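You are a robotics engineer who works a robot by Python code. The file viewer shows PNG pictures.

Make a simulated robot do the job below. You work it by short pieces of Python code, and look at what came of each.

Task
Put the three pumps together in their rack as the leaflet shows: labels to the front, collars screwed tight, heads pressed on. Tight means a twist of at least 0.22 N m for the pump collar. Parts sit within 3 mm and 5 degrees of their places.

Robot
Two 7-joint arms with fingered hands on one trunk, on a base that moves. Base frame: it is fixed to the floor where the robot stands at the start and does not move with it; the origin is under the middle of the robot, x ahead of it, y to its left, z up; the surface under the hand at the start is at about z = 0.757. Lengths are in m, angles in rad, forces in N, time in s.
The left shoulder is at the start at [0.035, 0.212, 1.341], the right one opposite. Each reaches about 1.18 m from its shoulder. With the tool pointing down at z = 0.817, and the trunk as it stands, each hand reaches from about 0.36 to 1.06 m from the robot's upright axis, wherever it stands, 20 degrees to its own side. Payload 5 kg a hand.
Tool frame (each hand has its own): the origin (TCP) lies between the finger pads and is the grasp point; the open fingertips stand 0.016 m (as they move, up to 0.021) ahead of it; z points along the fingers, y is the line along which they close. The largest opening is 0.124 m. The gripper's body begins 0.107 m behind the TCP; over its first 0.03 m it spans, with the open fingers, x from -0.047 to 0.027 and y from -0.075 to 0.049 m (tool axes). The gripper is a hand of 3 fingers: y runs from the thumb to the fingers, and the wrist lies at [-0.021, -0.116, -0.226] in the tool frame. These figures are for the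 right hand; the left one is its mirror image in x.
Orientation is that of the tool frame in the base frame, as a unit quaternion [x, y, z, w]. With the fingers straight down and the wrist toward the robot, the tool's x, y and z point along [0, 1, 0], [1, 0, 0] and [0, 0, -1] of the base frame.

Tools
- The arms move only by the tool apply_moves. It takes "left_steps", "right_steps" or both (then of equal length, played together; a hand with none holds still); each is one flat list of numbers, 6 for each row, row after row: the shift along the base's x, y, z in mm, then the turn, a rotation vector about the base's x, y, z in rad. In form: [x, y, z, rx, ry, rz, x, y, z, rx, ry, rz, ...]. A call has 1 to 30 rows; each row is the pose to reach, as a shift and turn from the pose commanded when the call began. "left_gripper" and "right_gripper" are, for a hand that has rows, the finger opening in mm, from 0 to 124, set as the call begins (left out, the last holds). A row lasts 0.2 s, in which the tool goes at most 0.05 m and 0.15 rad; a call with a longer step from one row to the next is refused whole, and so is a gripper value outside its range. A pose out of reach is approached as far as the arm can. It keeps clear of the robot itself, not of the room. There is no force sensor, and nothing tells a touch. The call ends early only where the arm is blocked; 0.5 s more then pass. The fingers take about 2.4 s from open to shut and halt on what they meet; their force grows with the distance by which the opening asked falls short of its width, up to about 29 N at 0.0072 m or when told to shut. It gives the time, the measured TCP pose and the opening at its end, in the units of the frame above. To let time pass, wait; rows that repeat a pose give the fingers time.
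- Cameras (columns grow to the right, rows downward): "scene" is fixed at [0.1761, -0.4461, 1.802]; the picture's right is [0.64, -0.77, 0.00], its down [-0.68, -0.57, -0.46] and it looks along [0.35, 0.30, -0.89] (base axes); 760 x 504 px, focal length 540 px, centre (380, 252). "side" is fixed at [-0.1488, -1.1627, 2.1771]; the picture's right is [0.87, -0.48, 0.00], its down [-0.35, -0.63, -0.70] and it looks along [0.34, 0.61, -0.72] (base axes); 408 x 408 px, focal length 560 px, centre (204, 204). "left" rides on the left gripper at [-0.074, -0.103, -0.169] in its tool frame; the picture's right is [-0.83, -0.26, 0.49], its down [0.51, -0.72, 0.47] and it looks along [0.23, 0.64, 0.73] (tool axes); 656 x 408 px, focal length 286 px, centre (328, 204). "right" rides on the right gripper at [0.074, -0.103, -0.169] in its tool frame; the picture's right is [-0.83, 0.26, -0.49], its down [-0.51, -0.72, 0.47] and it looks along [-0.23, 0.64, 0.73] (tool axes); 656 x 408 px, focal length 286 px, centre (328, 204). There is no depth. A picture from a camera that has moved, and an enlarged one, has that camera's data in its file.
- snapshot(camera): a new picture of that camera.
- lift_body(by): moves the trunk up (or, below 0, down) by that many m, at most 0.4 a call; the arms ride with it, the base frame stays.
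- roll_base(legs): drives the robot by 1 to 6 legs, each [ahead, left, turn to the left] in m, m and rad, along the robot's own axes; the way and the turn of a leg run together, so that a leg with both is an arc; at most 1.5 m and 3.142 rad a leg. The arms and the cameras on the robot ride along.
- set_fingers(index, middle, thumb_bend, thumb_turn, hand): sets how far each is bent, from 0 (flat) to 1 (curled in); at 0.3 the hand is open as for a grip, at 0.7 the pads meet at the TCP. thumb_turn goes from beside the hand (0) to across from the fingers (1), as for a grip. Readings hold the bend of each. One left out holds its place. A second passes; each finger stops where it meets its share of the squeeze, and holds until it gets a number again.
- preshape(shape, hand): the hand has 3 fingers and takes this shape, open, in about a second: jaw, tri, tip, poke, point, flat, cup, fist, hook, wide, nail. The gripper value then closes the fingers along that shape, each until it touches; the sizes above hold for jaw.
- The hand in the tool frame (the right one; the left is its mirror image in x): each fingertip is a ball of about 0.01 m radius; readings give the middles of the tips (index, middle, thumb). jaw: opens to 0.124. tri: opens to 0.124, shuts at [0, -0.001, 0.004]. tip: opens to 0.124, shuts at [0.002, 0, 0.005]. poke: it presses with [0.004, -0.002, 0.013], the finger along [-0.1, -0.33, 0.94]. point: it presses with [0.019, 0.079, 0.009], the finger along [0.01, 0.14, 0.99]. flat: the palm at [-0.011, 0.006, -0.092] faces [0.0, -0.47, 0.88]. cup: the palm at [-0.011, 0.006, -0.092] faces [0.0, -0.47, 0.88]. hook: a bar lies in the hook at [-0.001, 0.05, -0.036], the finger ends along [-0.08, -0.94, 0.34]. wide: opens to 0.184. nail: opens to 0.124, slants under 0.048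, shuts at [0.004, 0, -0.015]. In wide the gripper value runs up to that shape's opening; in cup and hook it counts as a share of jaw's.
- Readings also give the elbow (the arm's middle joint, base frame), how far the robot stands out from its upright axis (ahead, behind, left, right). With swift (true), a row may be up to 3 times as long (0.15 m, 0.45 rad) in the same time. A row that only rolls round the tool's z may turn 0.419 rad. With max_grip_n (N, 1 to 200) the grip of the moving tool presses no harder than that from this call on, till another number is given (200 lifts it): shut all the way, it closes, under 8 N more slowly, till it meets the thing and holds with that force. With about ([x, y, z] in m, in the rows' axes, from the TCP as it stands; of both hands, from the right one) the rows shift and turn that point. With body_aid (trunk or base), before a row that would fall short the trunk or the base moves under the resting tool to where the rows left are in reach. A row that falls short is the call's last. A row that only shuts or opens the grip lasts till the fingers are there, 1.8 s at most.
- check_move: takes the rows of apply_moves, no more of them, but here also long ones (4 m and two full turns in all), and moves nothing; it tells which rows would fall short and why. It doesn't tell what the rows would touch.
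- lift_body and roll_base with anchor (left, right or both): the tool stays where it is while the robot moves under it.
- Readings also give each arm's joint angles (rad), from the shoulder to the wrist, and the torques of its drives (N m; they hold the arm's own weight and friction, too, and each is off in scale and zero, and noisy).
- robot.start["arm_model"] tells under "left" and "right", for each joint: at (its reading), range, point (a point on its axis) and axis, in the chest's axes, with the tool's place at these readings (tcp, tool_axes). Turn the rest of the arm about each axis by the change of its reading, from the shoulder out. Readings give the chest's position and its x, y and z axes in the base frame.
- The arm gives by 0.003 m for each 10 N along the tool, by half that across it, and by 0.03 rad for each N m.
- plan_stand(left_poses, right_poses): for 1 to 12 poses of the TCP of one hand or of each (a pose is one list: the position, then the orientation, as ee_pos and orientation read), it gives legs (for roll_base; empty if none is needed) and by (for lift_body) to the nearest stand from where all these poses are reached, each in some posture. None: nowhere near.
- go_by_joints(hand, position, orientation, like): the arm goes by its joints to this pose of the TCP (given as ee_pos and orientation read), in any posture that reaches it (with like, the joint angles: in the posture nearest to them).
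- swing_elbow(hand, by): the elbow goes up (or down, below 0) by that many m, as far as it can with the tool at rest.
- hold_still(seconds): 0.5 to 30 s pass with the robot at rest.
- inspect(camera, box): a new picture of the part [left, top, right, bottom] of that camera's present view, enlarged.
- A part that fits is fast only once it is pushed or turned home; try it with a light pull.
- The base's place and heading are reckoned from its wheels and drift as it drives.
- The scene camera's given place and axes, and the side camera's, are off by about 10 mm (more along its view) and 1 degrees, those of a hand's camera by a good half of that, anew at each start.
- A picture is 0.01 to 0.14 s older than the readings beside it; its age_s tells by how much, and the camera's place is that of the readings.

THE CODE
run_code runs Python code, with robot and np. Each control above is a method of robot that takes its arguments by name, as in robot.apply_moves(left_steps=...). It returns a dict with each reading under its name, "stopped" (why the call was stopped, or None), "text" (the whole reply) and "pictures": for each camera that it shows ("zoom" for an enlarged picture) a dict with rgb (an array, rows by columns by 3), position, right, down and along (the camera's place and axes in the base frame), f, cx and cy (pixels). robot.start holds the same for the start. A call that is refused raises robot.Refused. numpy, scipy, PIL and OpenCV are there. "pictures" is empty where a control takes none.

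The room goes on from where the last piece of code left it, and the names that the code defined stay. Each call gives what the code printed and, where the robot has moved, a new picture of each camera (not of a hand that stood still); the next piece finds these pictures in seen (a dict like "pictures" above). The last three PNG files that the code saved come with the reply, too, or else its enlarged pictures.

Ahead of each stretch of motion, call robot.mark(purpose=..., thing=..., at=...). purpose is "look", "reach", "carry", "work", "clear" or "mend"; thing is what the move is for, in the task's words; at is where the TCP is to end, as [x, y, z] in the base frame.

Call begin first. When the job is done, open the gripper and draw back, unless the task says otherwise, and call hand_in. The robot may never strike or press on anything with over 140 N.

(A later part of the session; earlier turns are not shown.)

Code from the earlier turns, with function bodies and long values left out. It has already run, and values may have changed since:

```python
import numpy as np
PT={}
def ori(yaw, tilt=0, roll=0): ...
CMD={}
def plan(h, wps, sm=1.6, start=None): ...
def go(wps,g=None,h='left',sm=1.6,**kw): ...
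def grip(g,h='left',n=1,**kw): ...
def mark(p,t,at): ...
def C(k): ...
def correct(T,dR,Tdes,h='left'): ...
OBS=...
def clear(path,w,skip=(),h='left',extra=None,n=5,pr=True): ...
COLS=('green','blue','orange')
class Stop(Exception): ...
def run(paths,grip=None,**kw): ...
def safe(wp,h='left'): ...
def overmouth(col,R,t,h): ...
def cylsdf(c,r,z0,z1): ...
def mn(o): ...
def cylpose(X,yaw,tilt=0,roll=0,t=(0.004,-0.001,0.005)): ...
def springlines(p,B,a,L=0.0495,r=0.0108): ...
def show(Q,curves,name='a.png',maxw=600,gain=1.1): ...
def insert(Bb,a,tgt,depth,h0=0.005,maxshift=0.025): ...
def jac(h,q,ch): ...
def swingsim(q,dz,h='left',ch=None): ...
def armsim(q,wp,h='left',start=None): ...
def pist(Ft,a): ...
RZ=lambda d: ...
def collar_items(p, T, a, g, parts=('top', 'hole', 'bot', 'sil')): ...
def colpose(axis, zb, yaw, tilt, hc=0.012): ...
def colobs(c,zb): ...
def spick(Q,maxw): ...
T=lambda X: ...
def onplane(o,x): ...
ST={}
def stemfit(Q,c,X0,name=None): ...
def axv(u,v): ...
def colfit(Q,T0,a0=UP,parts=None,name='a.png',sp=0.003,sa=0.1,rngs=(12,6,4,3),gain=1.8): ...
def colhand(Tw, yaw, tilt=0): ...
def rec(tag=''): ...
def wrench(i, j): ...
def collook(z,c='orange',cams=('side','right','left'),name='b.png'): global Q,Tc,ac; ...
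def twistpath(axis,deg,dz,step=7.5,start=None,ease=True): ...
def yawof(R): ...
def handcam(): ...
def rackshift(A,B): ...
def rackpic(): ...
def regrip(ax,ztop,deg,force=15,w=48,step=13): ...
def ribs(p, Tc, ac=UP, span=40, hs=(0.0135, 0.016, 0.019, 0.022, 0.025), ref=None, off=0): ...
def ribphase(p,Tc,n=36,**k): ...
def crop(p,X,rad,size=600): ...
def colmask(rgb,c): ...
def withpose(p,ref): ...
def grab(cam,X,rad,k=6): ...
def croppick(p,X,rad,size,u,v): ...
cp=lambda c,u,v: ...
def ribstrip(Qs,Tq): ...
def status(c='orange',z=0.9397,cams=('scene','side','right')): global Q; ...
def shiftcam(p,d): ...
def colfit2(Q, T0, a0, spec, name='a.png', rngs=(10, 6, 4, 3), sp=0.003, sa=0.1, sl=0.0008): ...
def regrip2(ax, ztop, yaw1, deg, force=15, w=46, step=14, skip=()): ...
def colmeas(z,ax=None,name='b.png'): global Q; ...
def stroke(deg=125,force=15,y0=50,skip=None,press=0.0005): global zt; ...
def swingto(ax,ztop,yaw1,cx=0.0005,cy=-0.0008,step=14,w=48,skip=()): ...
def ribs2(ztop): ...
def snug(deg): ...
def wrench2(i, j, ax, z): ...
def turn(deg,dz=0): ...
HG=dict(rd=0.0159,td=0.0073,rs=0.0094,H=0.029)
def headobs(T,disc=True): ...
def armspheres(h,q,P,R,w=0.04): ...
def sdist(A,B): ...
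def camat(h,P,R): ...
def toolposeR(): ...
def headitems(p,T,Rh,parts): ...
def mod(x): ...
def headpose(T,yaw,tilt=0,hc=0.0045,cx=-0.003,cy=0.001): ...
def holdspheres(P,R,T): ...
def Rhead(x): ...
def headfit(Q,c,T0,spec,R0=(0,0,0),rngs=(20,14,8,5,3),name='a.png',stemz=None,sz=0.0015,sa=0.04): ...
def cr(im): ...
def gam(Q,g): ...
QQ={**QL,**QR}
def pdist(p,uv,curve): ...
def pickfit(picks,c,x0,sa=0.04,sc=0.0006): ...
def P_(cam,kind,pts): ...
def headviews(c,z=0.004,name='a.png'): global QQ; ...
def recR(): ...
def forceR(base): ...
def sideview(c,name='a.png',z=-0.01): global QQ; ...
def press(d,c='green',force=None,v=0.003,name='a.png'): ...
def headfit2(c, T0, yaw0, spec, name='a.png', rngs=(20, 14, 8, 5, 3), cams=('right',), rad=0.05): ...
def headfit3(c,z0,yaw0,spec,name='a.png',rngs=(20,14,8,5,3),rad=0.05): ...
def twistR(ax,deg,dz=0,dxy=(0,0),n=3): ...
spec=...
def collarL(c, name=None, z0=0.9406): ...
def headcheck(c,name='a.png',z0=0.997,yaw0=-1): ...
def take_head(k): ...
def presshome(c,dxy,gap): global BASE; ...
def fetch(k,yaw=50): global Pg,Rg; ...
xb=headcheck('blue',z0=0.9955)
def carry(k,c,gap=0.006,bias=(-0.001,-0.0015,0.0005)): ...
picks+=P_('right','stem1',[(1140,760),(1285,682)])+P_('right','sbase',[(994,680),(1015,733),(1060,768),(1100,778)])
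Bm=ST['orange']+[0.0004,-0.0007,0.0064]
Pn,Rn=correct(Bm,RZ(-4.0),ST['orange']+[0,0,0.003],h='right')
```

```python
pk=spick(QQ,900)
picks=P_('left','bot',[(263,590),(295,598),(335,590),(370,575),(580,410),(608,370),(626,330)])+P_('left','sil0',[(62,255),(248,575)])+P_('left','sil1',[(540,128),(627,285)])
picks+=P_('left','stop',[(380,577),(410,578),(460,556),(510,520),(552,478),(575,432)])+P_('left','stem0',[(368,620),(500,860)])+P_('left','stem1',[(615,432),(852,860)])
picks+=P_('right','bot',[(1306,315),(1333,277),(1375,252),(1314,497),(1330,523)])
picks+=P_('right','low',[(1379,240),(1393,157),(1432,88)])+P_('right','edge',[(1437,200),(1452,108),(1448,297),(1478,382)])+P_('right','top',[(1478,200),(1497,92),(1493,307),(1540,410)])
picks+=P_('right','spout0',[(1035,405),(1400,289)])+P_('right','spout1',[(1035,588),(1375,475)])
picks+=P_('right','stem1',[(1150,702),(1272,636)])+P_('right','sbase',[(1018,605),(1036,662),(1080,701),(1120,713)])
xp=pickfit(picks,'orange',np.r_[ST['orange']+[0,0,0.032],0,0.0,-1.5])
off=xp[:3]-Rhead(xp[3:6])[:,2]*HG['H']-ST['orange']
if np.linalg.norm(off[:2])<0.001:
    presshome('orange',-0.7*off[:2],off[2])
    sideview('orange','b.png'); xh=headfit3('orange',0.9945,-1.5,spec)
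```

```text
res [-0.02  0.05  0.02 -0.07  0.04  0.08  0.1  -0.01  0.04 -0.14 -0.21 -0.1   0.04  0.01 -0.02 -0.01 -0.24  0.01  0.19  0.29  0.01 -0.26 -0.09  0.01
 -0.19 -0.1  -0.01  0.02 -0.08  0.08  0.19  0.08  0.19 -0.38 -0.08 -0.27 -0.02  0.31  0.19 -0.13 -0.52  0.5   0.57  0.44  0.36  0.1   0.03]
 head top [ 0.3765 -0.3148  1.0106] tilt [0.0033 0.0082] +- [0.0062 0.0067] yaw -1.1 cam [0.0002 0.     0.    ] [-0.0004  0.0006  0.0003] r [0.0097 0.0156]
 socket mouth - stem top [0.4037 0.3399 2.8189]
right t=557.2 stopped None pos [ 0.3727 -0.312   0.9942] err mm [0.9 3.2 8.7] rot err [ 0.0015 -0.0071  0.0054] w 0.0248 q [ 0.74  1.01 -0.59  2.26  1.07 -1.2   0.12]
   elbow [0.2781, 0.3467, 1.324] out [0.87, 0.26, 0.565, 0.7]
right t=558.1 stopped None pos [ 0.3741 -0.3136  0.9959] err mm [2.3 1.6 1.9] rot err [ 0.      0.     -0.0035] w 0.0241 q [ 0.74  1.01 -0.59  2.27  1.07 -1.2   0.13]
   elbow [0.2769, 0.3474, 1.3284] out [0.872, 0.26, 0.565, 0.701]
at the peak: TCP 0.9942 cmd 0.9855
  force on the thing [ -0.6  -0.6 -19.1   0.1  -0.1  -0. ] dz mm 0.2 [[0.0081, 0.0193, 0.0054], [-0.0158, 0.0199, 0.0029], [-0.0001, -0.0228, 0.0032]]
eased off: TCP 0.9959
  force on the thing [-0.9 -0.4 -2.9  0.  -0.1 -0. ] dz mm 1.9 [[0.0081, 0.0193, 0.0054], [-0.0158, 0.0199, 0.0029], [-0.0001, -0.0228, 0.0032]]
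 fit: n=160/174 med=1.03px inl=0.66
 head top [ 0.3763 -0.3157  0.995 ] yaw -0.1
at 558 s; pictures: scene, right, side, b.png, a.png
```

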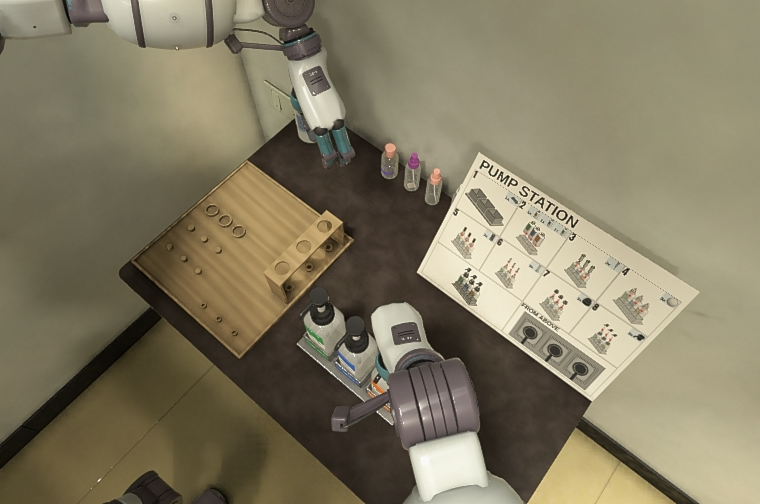

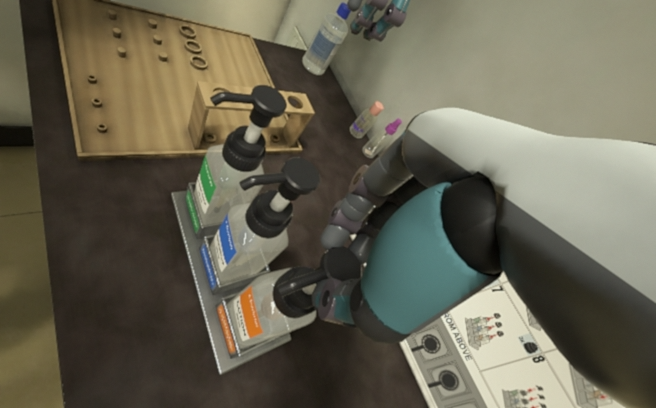

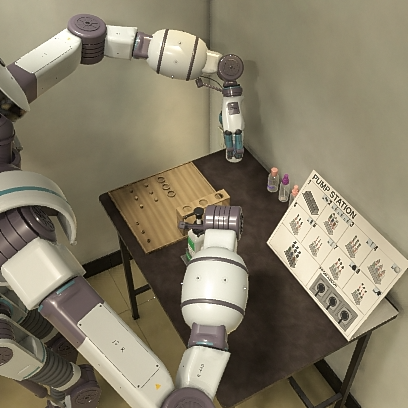

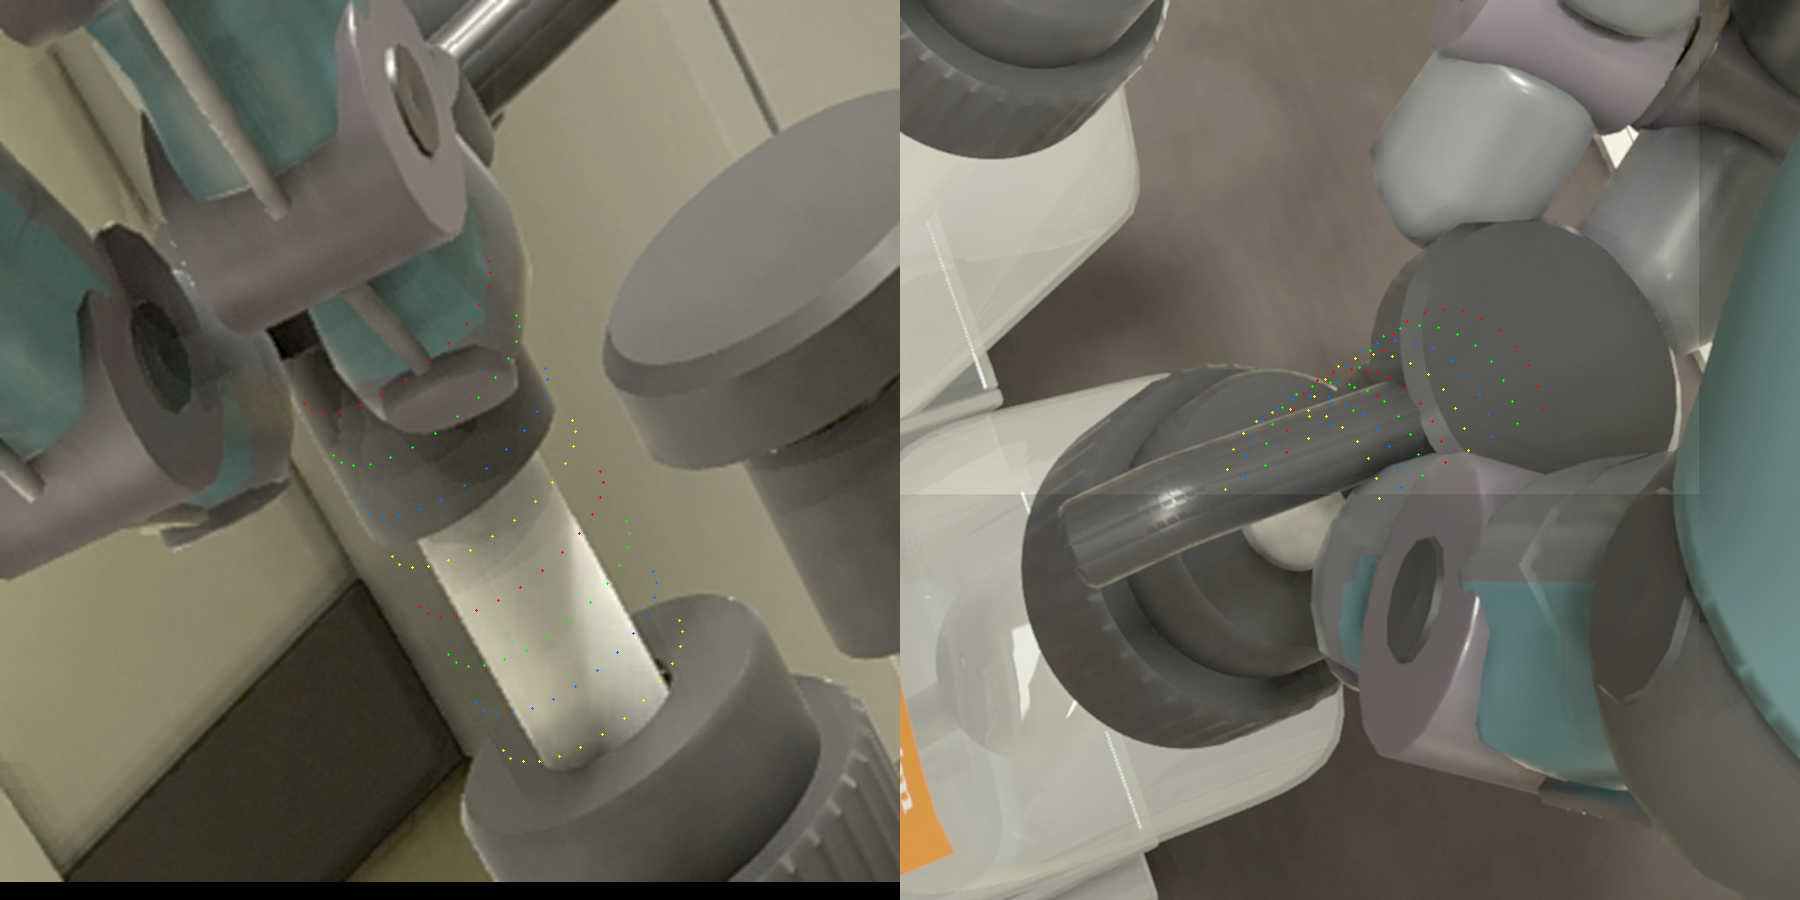

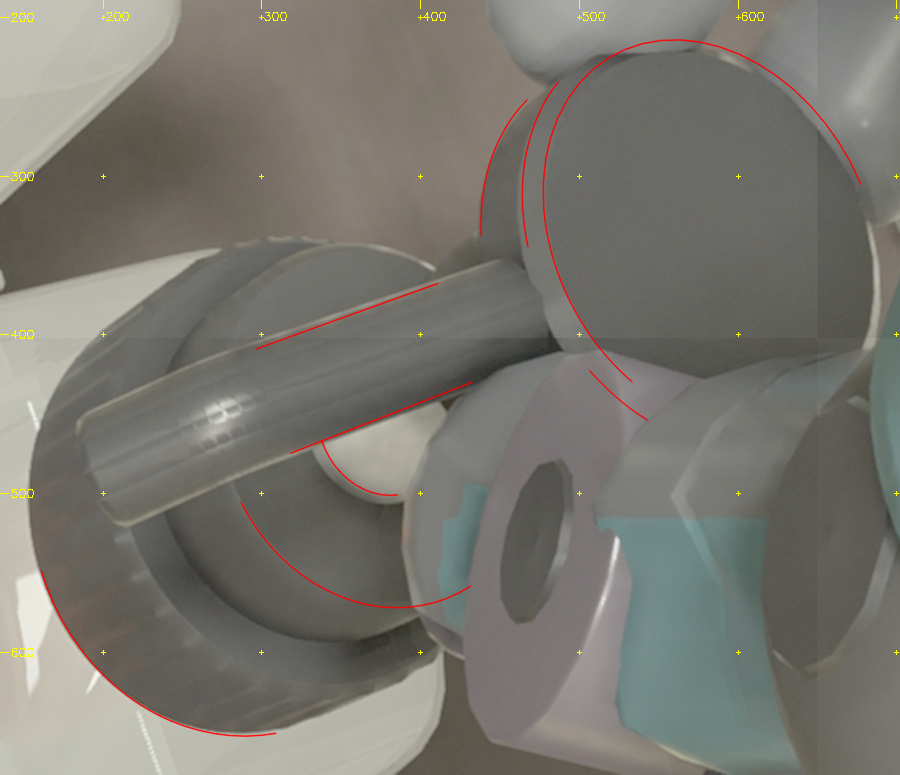

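```python
OBS['head_orange']=headobs([0.376,-0.315,0.9955])
P,R=CMD['right']; Pend=np.array([0.40,-0.60,1.06])
mark('clear','pump head on the orange bottle',Pend)
grip(42,h='right')
wp=[(P+[0,0,0.05],None,0.015),([0.385,-0.45,1.06],None),(Pend,ori(55))]
path=plan('right',wp); clear(path[2:],0.05,h='right'); safe(wp,h='right')
run({'right':path[:4]}); run({'right':path[4:]},{'right':100})
for c,nm in zip(COLS,('a.png','b.png','c.png')): headcheck(c,nm,z0=0.9952)
```

```text
right t=559.4 stopped None pos [ 0.372  -0.3135  0.9946] err mm [0.2 1.7 0.6] rot err [ 0.0026  0.0011 -0.0035] w 0.043 q [ 0.74  1.01 -0.59  2.27  1.07 -1.2   0.13]
   elbow [0.2769, 0.3474, 1.3284] out [0.872, 0.26, 0.565, 0.701]
clear: head_orange 20mm(row0,s0), head_blue 31mm(row0,s0), st_orange 39mm(row0,s0), st_blue 49mm(row0,s0), col_orange 71mm(row0,s0)
arm: ok True elbow ymax -0.737 end [-0.08 -0.82  1.29] forearm [('head_orange', 186), ('st_orange', 205)] q [ 0.52  1.47 -0.3   1.87  1.89 -1.05 -0.75]
right t=560.7 stopped None pos [ 0.3729 -0.3159  1.0366] err mm [ 0.9  1.9 -0.7] rot err [ 0.0026  0.0011 -0.0035] w 0.043 q [ 0.8   1.02 -0.56  2.29  1.14 -1.27  0.15]
   elbow [0.2769, 0.3474, 1.3284] out [0.872, 0.26, 0.565, 0.704]
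right t=563.0 stopped None pos [ 0.3997 -0.5995  1.0599] err mm [-0.3  0.5 -0.1] rot err [ 0.0025  0.0013 -0.0048] w 0.0982 q [ 0.52  1.48 -0.3   1.88  1.89 -1.04 -0.74]
   elbow [0.2803, 0.3488, 1.327] out [0.872, 0.26, 0.566, 0.765]
 fit: n=218/218 med=0.33px inl=0.87
green head top [ 0.375  -0.1604  0.9955] yaw -1.9 collar [ 0.375  -0.1598  0.9406] head-collar 55.0 mm off pocket mm [-0.8 -1. ] [-0.8 -0.4]
 fit: n=218/218 med=0.36px inl=0.92
blue head top [ 0.3753 -0.2376  0.9948] yaw -0.8 collar [ 0.3755 -0.2369  0.9407] head-collar 54.0 mm off pocket mm [-0.5 -0.1] [-0.3  0.6]
 fit: n=218/218 med=0.52px inl=0.85
orange head top [ 0.375  -0.3155  0.9943] yaw -1.0 collar [ 0.3757 -0.3148  0.9401] head-collar 54.1 mm off pocket mm [-0.8  0.1] [-0.1  0.8]
at 563 s; pictures: scene, right, side, a.png, b.png, c.png
```

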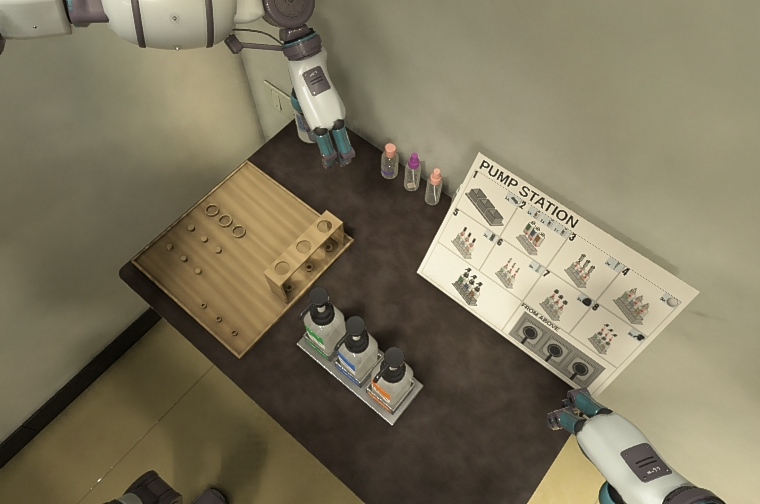

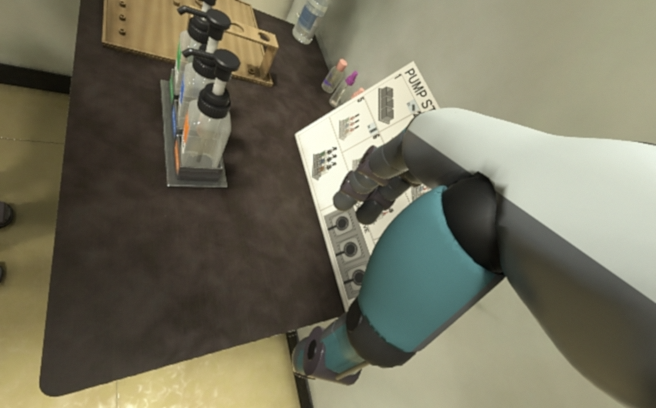

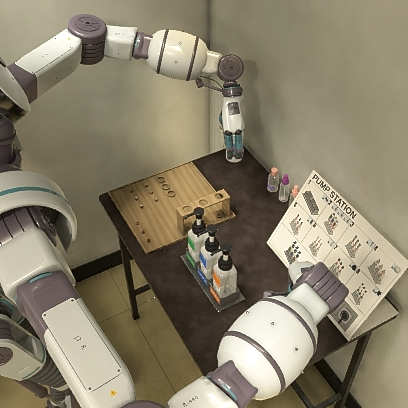

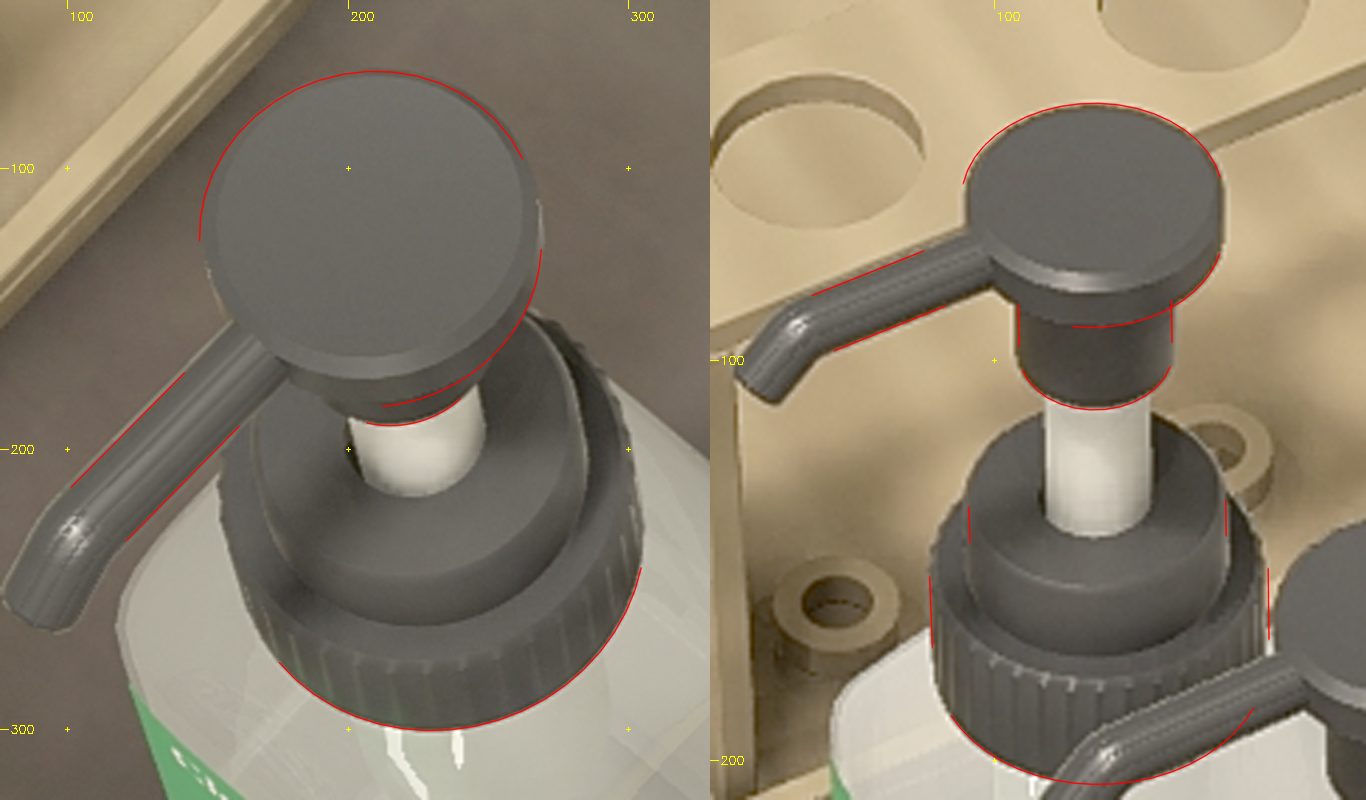

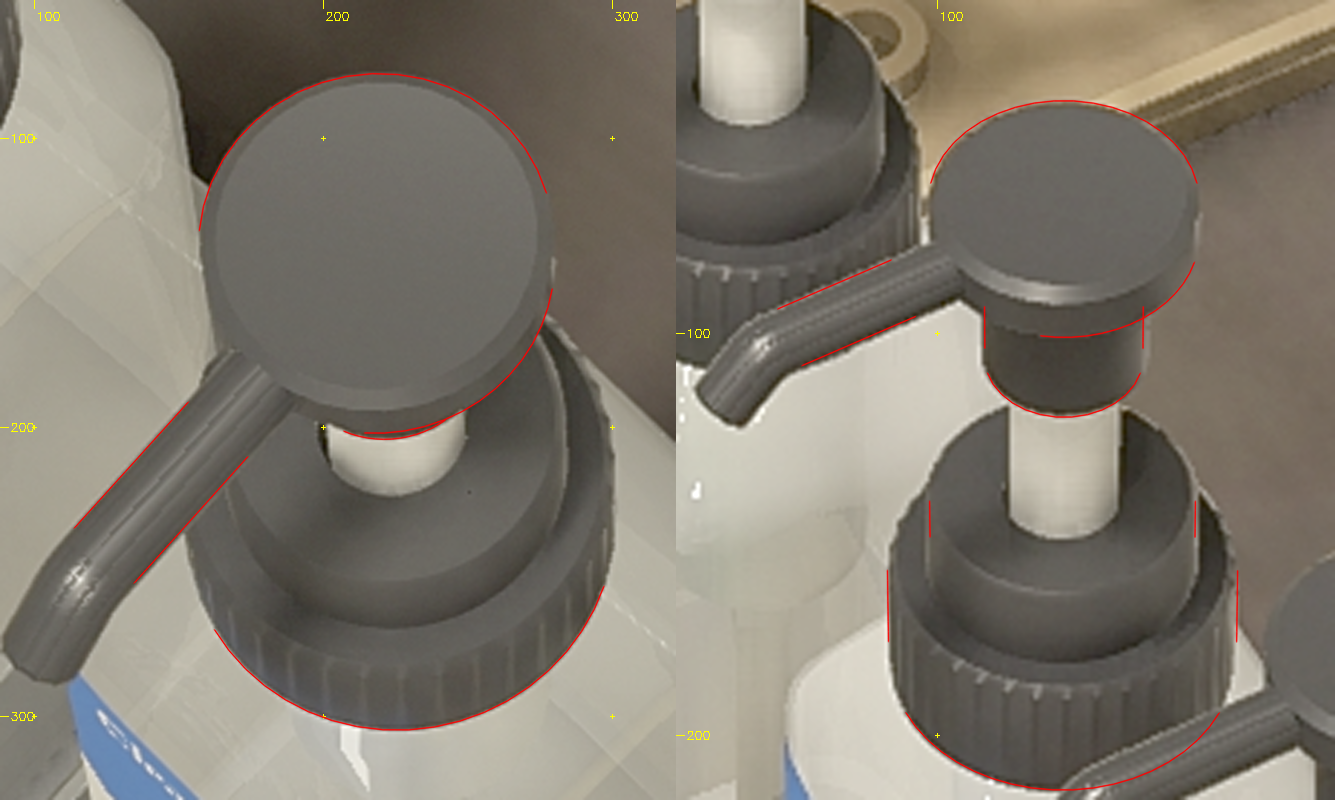

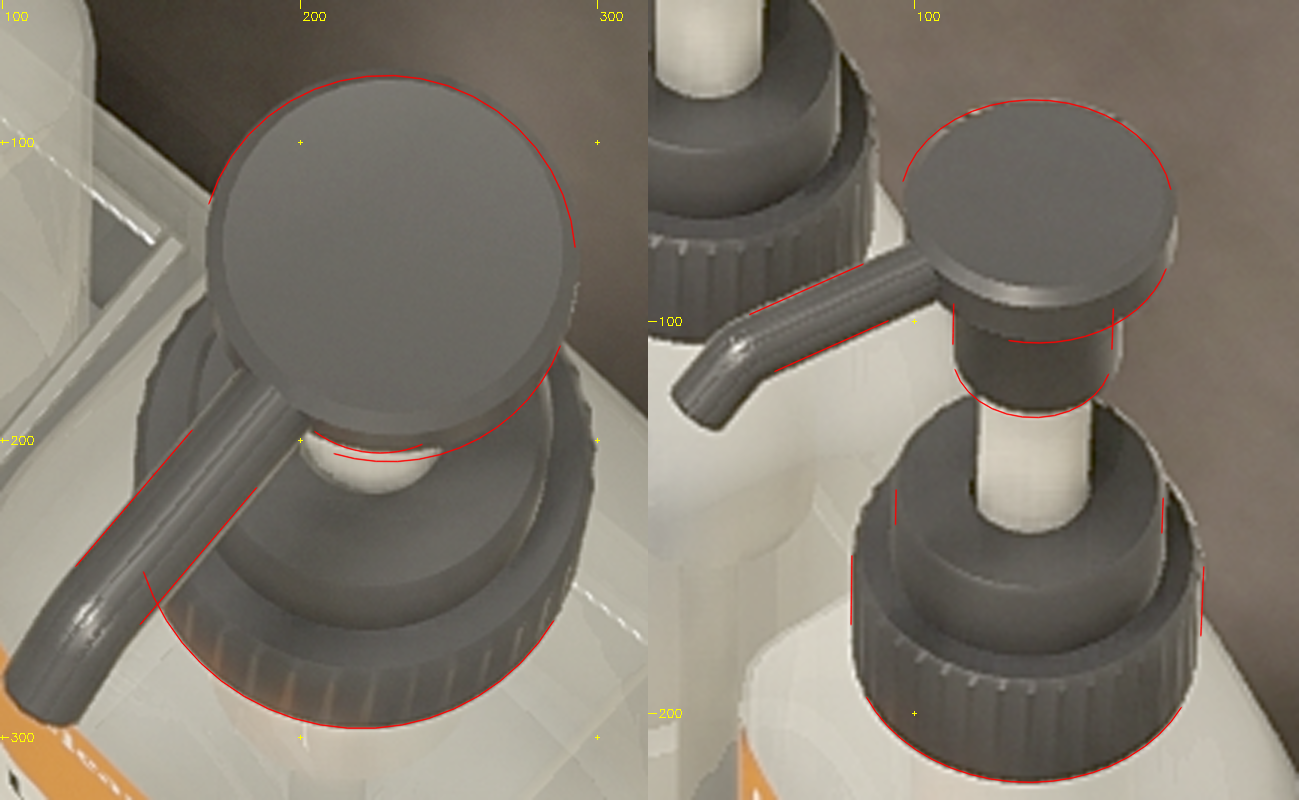

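```python
from PIL import Image
import numpy as np
r1 = robot.snapshot(camera='scene')
r2 = robot.snapshot(camera='side')
print(r1['text'][:1500])
a = r1['pictures']['scene']['rgb']; b = r2['pictures']['side']['rgb']
Image.fromarray(a).resize((1520,1008), Image.LANCZOS).save('final_scene.png')
Image.fromarray(b).resize((1020,1020), Image.LANCZOS).save('final_side.png')
```

```text
taken
at 563 s; pictures: final_scene.png, final_side.png
```

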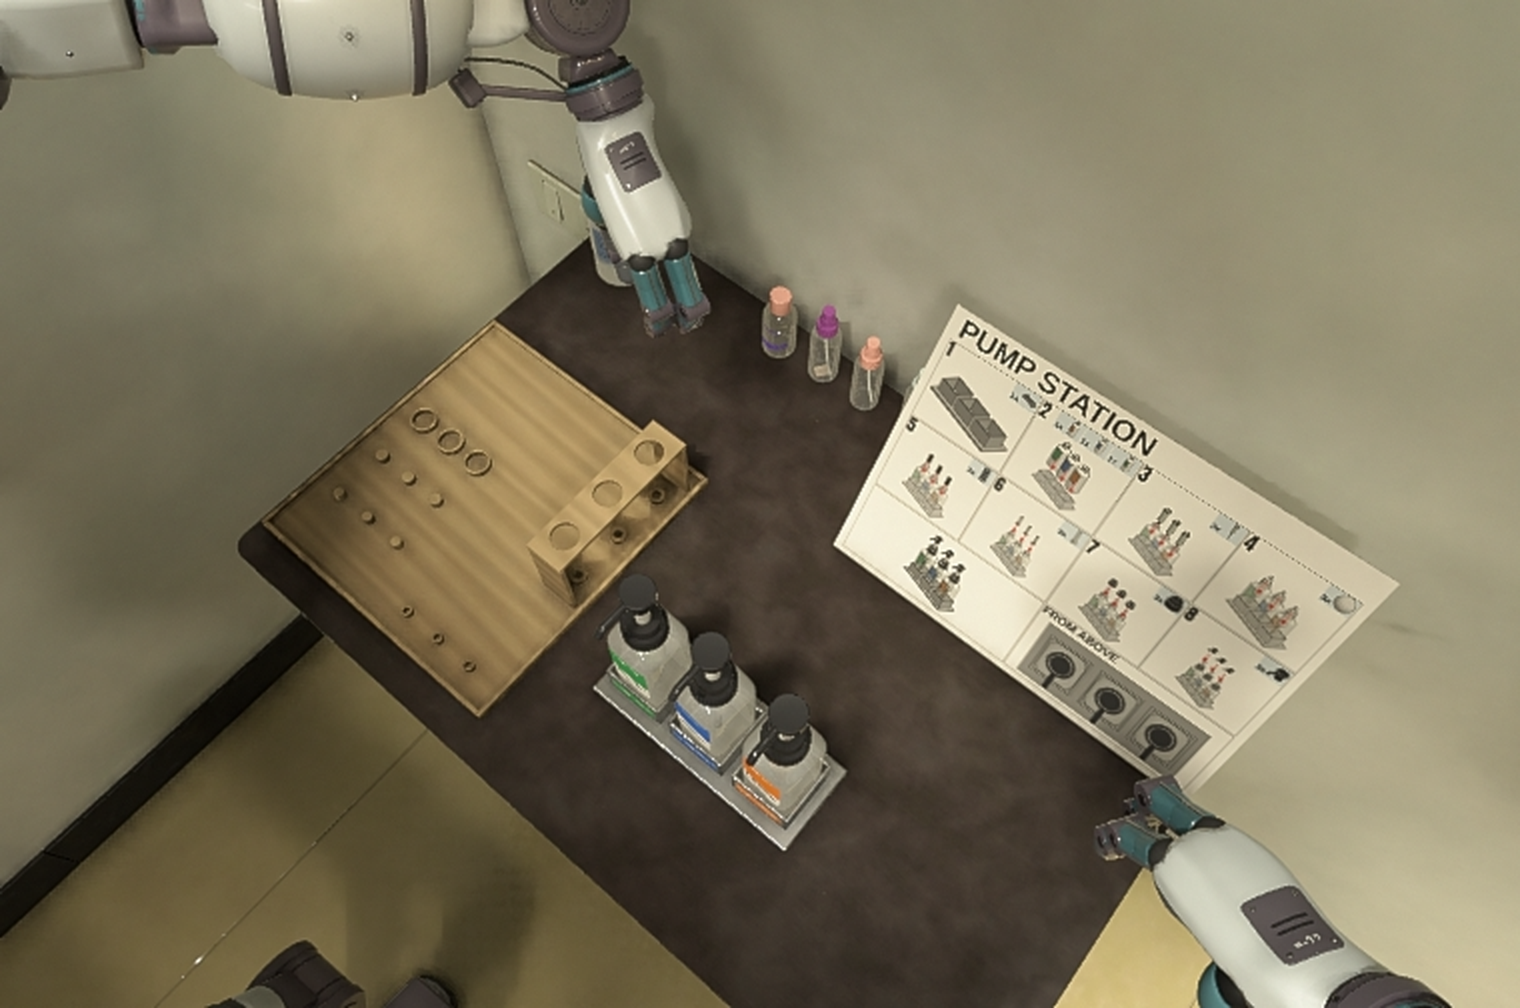

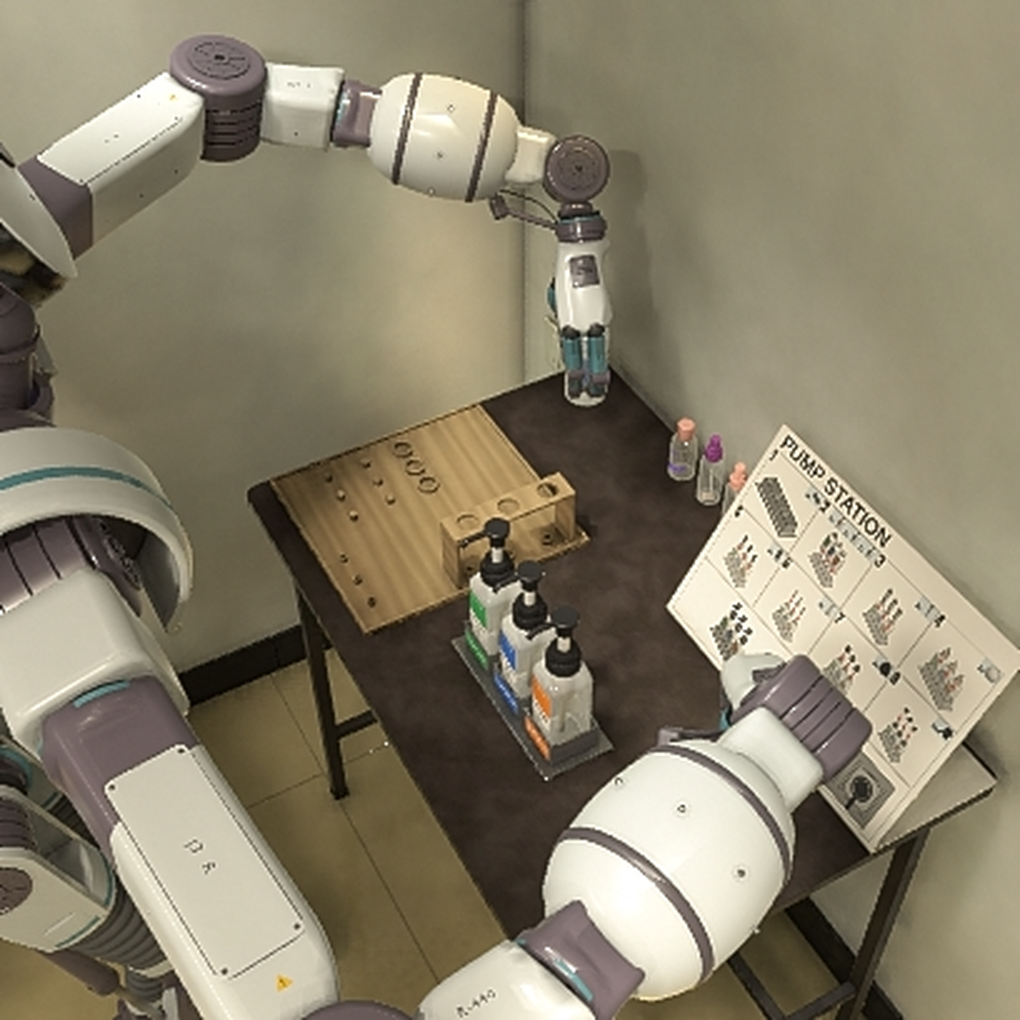

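```python
z1 = robot.inspect(camera='scene', box=[285,275,435,430])['pictures']['zoom']
z2 = robot.inspect(camera='side', box=[170,200,260,320])['pictures']['zoom']
print(z1['rgb'].shape, z2['rgb'].shape)
def up(img,h):
    im=Image.fromarray(img); return im.resize((int(im.width*h/im.height),h), Image.LANCZOS)
i1=up(z1['rgb'],900); i2=up(z2['rgb'],900)
W=Image.new('RGB',(i1.width+i2.width,900)); W.paste(i1,(0,0)); W.paste(i2,(i1.width,0)); W.save('final_zoom.png')
s0 = robot.start['pictures']['scene']['rgb']
W=Image.new('RGB',(1520,504)); W.paste(Image.fromarray(s0),(0,0)); W.paste(Image.fromarray(a),(760,0)); W.save('final_cmp.png')
```

```text
(504, 760, 3) (408, 408, 3)
at 563 s; pictures: final_cmp.png
```

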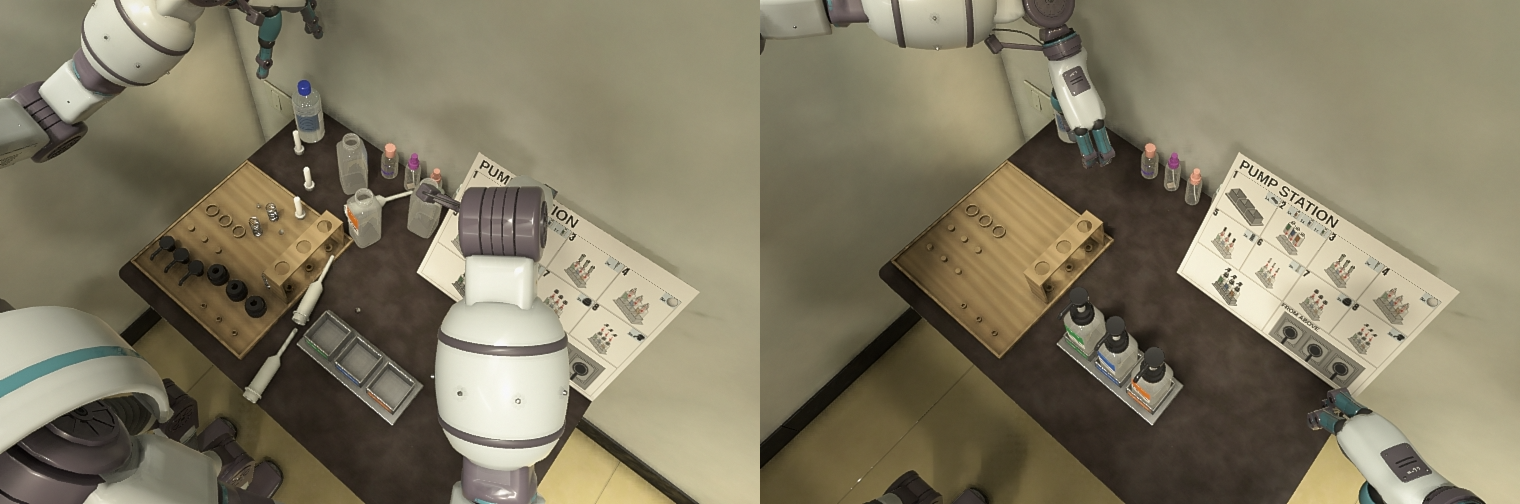

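```python
W=Image.new('RGB',(i1.width+i2.width,900)); W.paste(i1,(0,0)); W.paste(i2,(i1.width,0)); W=W.resize((int(W.width*0.7),630), Image.LANCZOS); W.save('fz2.png')
i1.save('fz_scene.png'); i2.save('fz_side.png')
```

```text
at 563 s; pictures: fz2.png, fz_scene.png, fz_side.png
```

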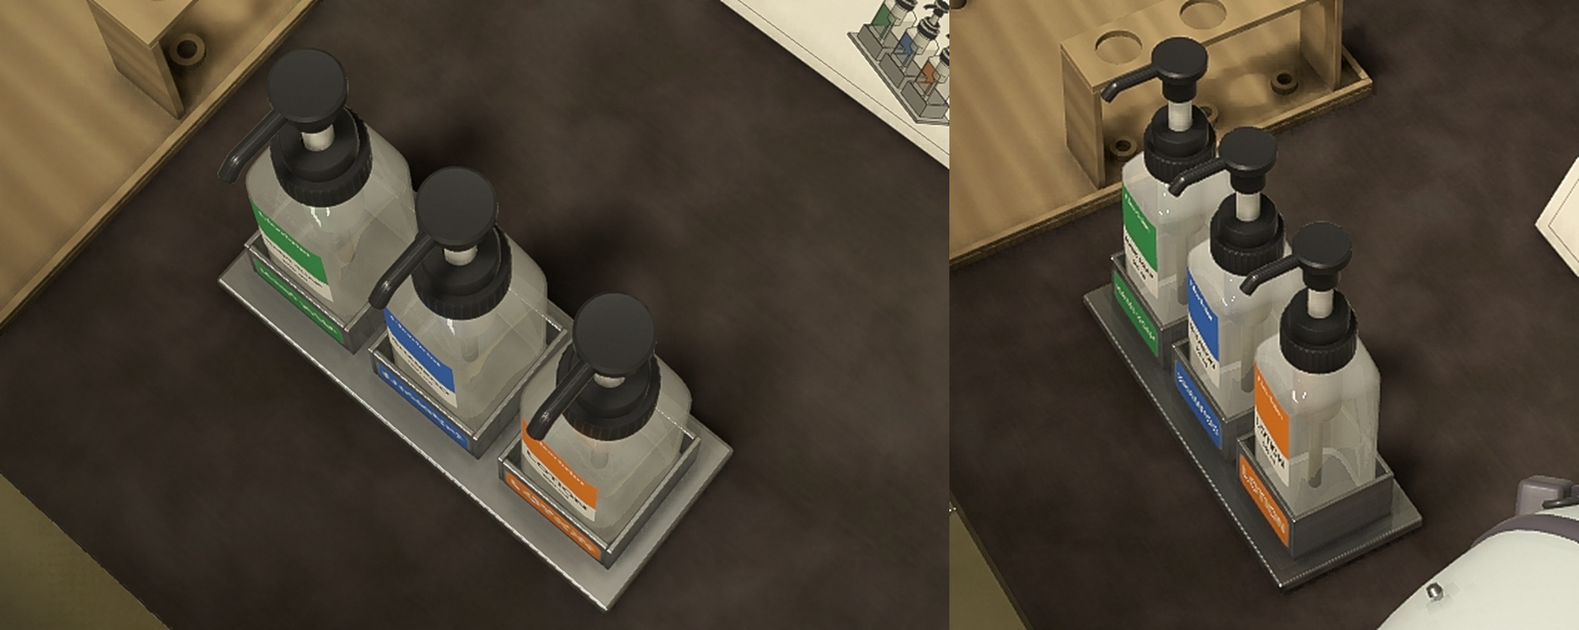

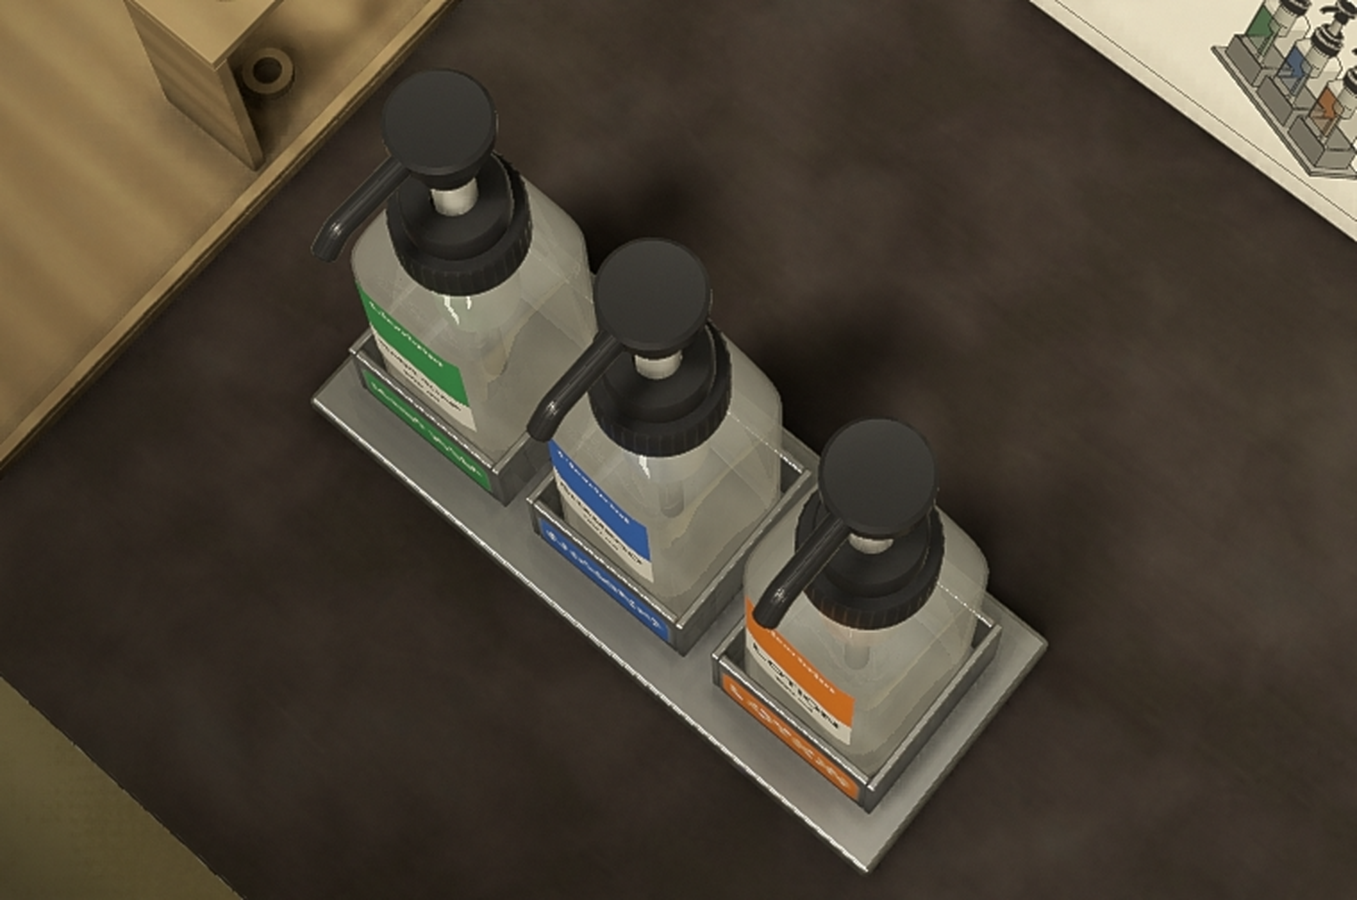

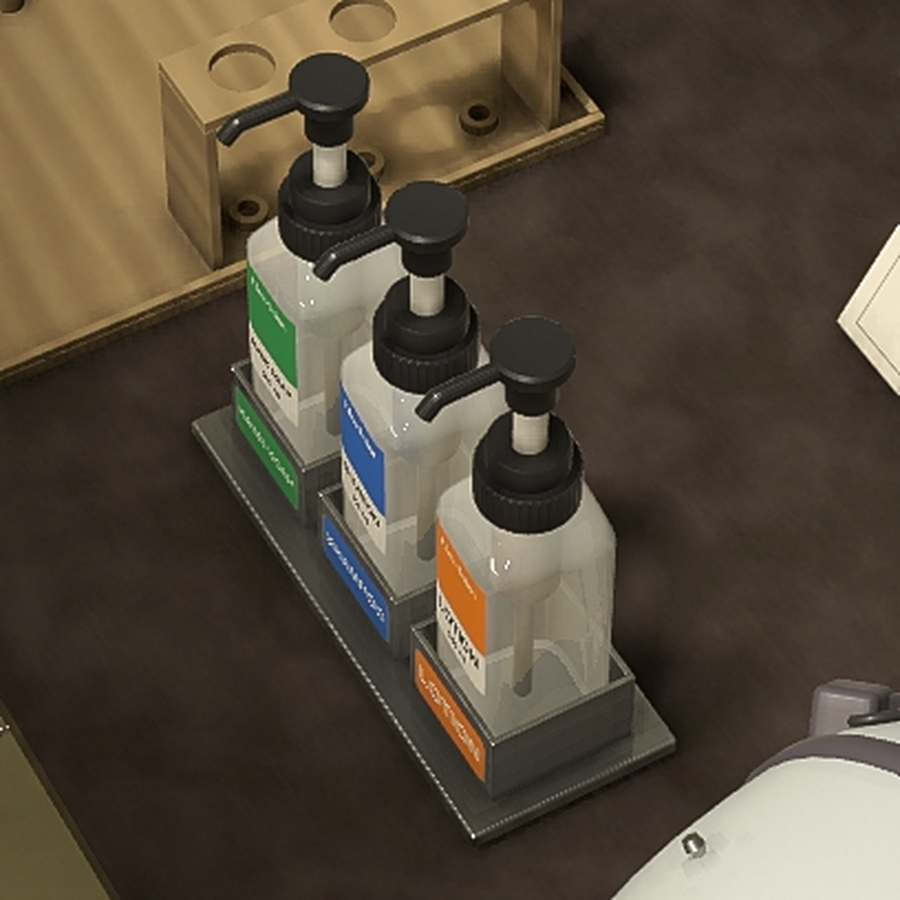

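Request:
hand_in()

```text
Handed in.
```

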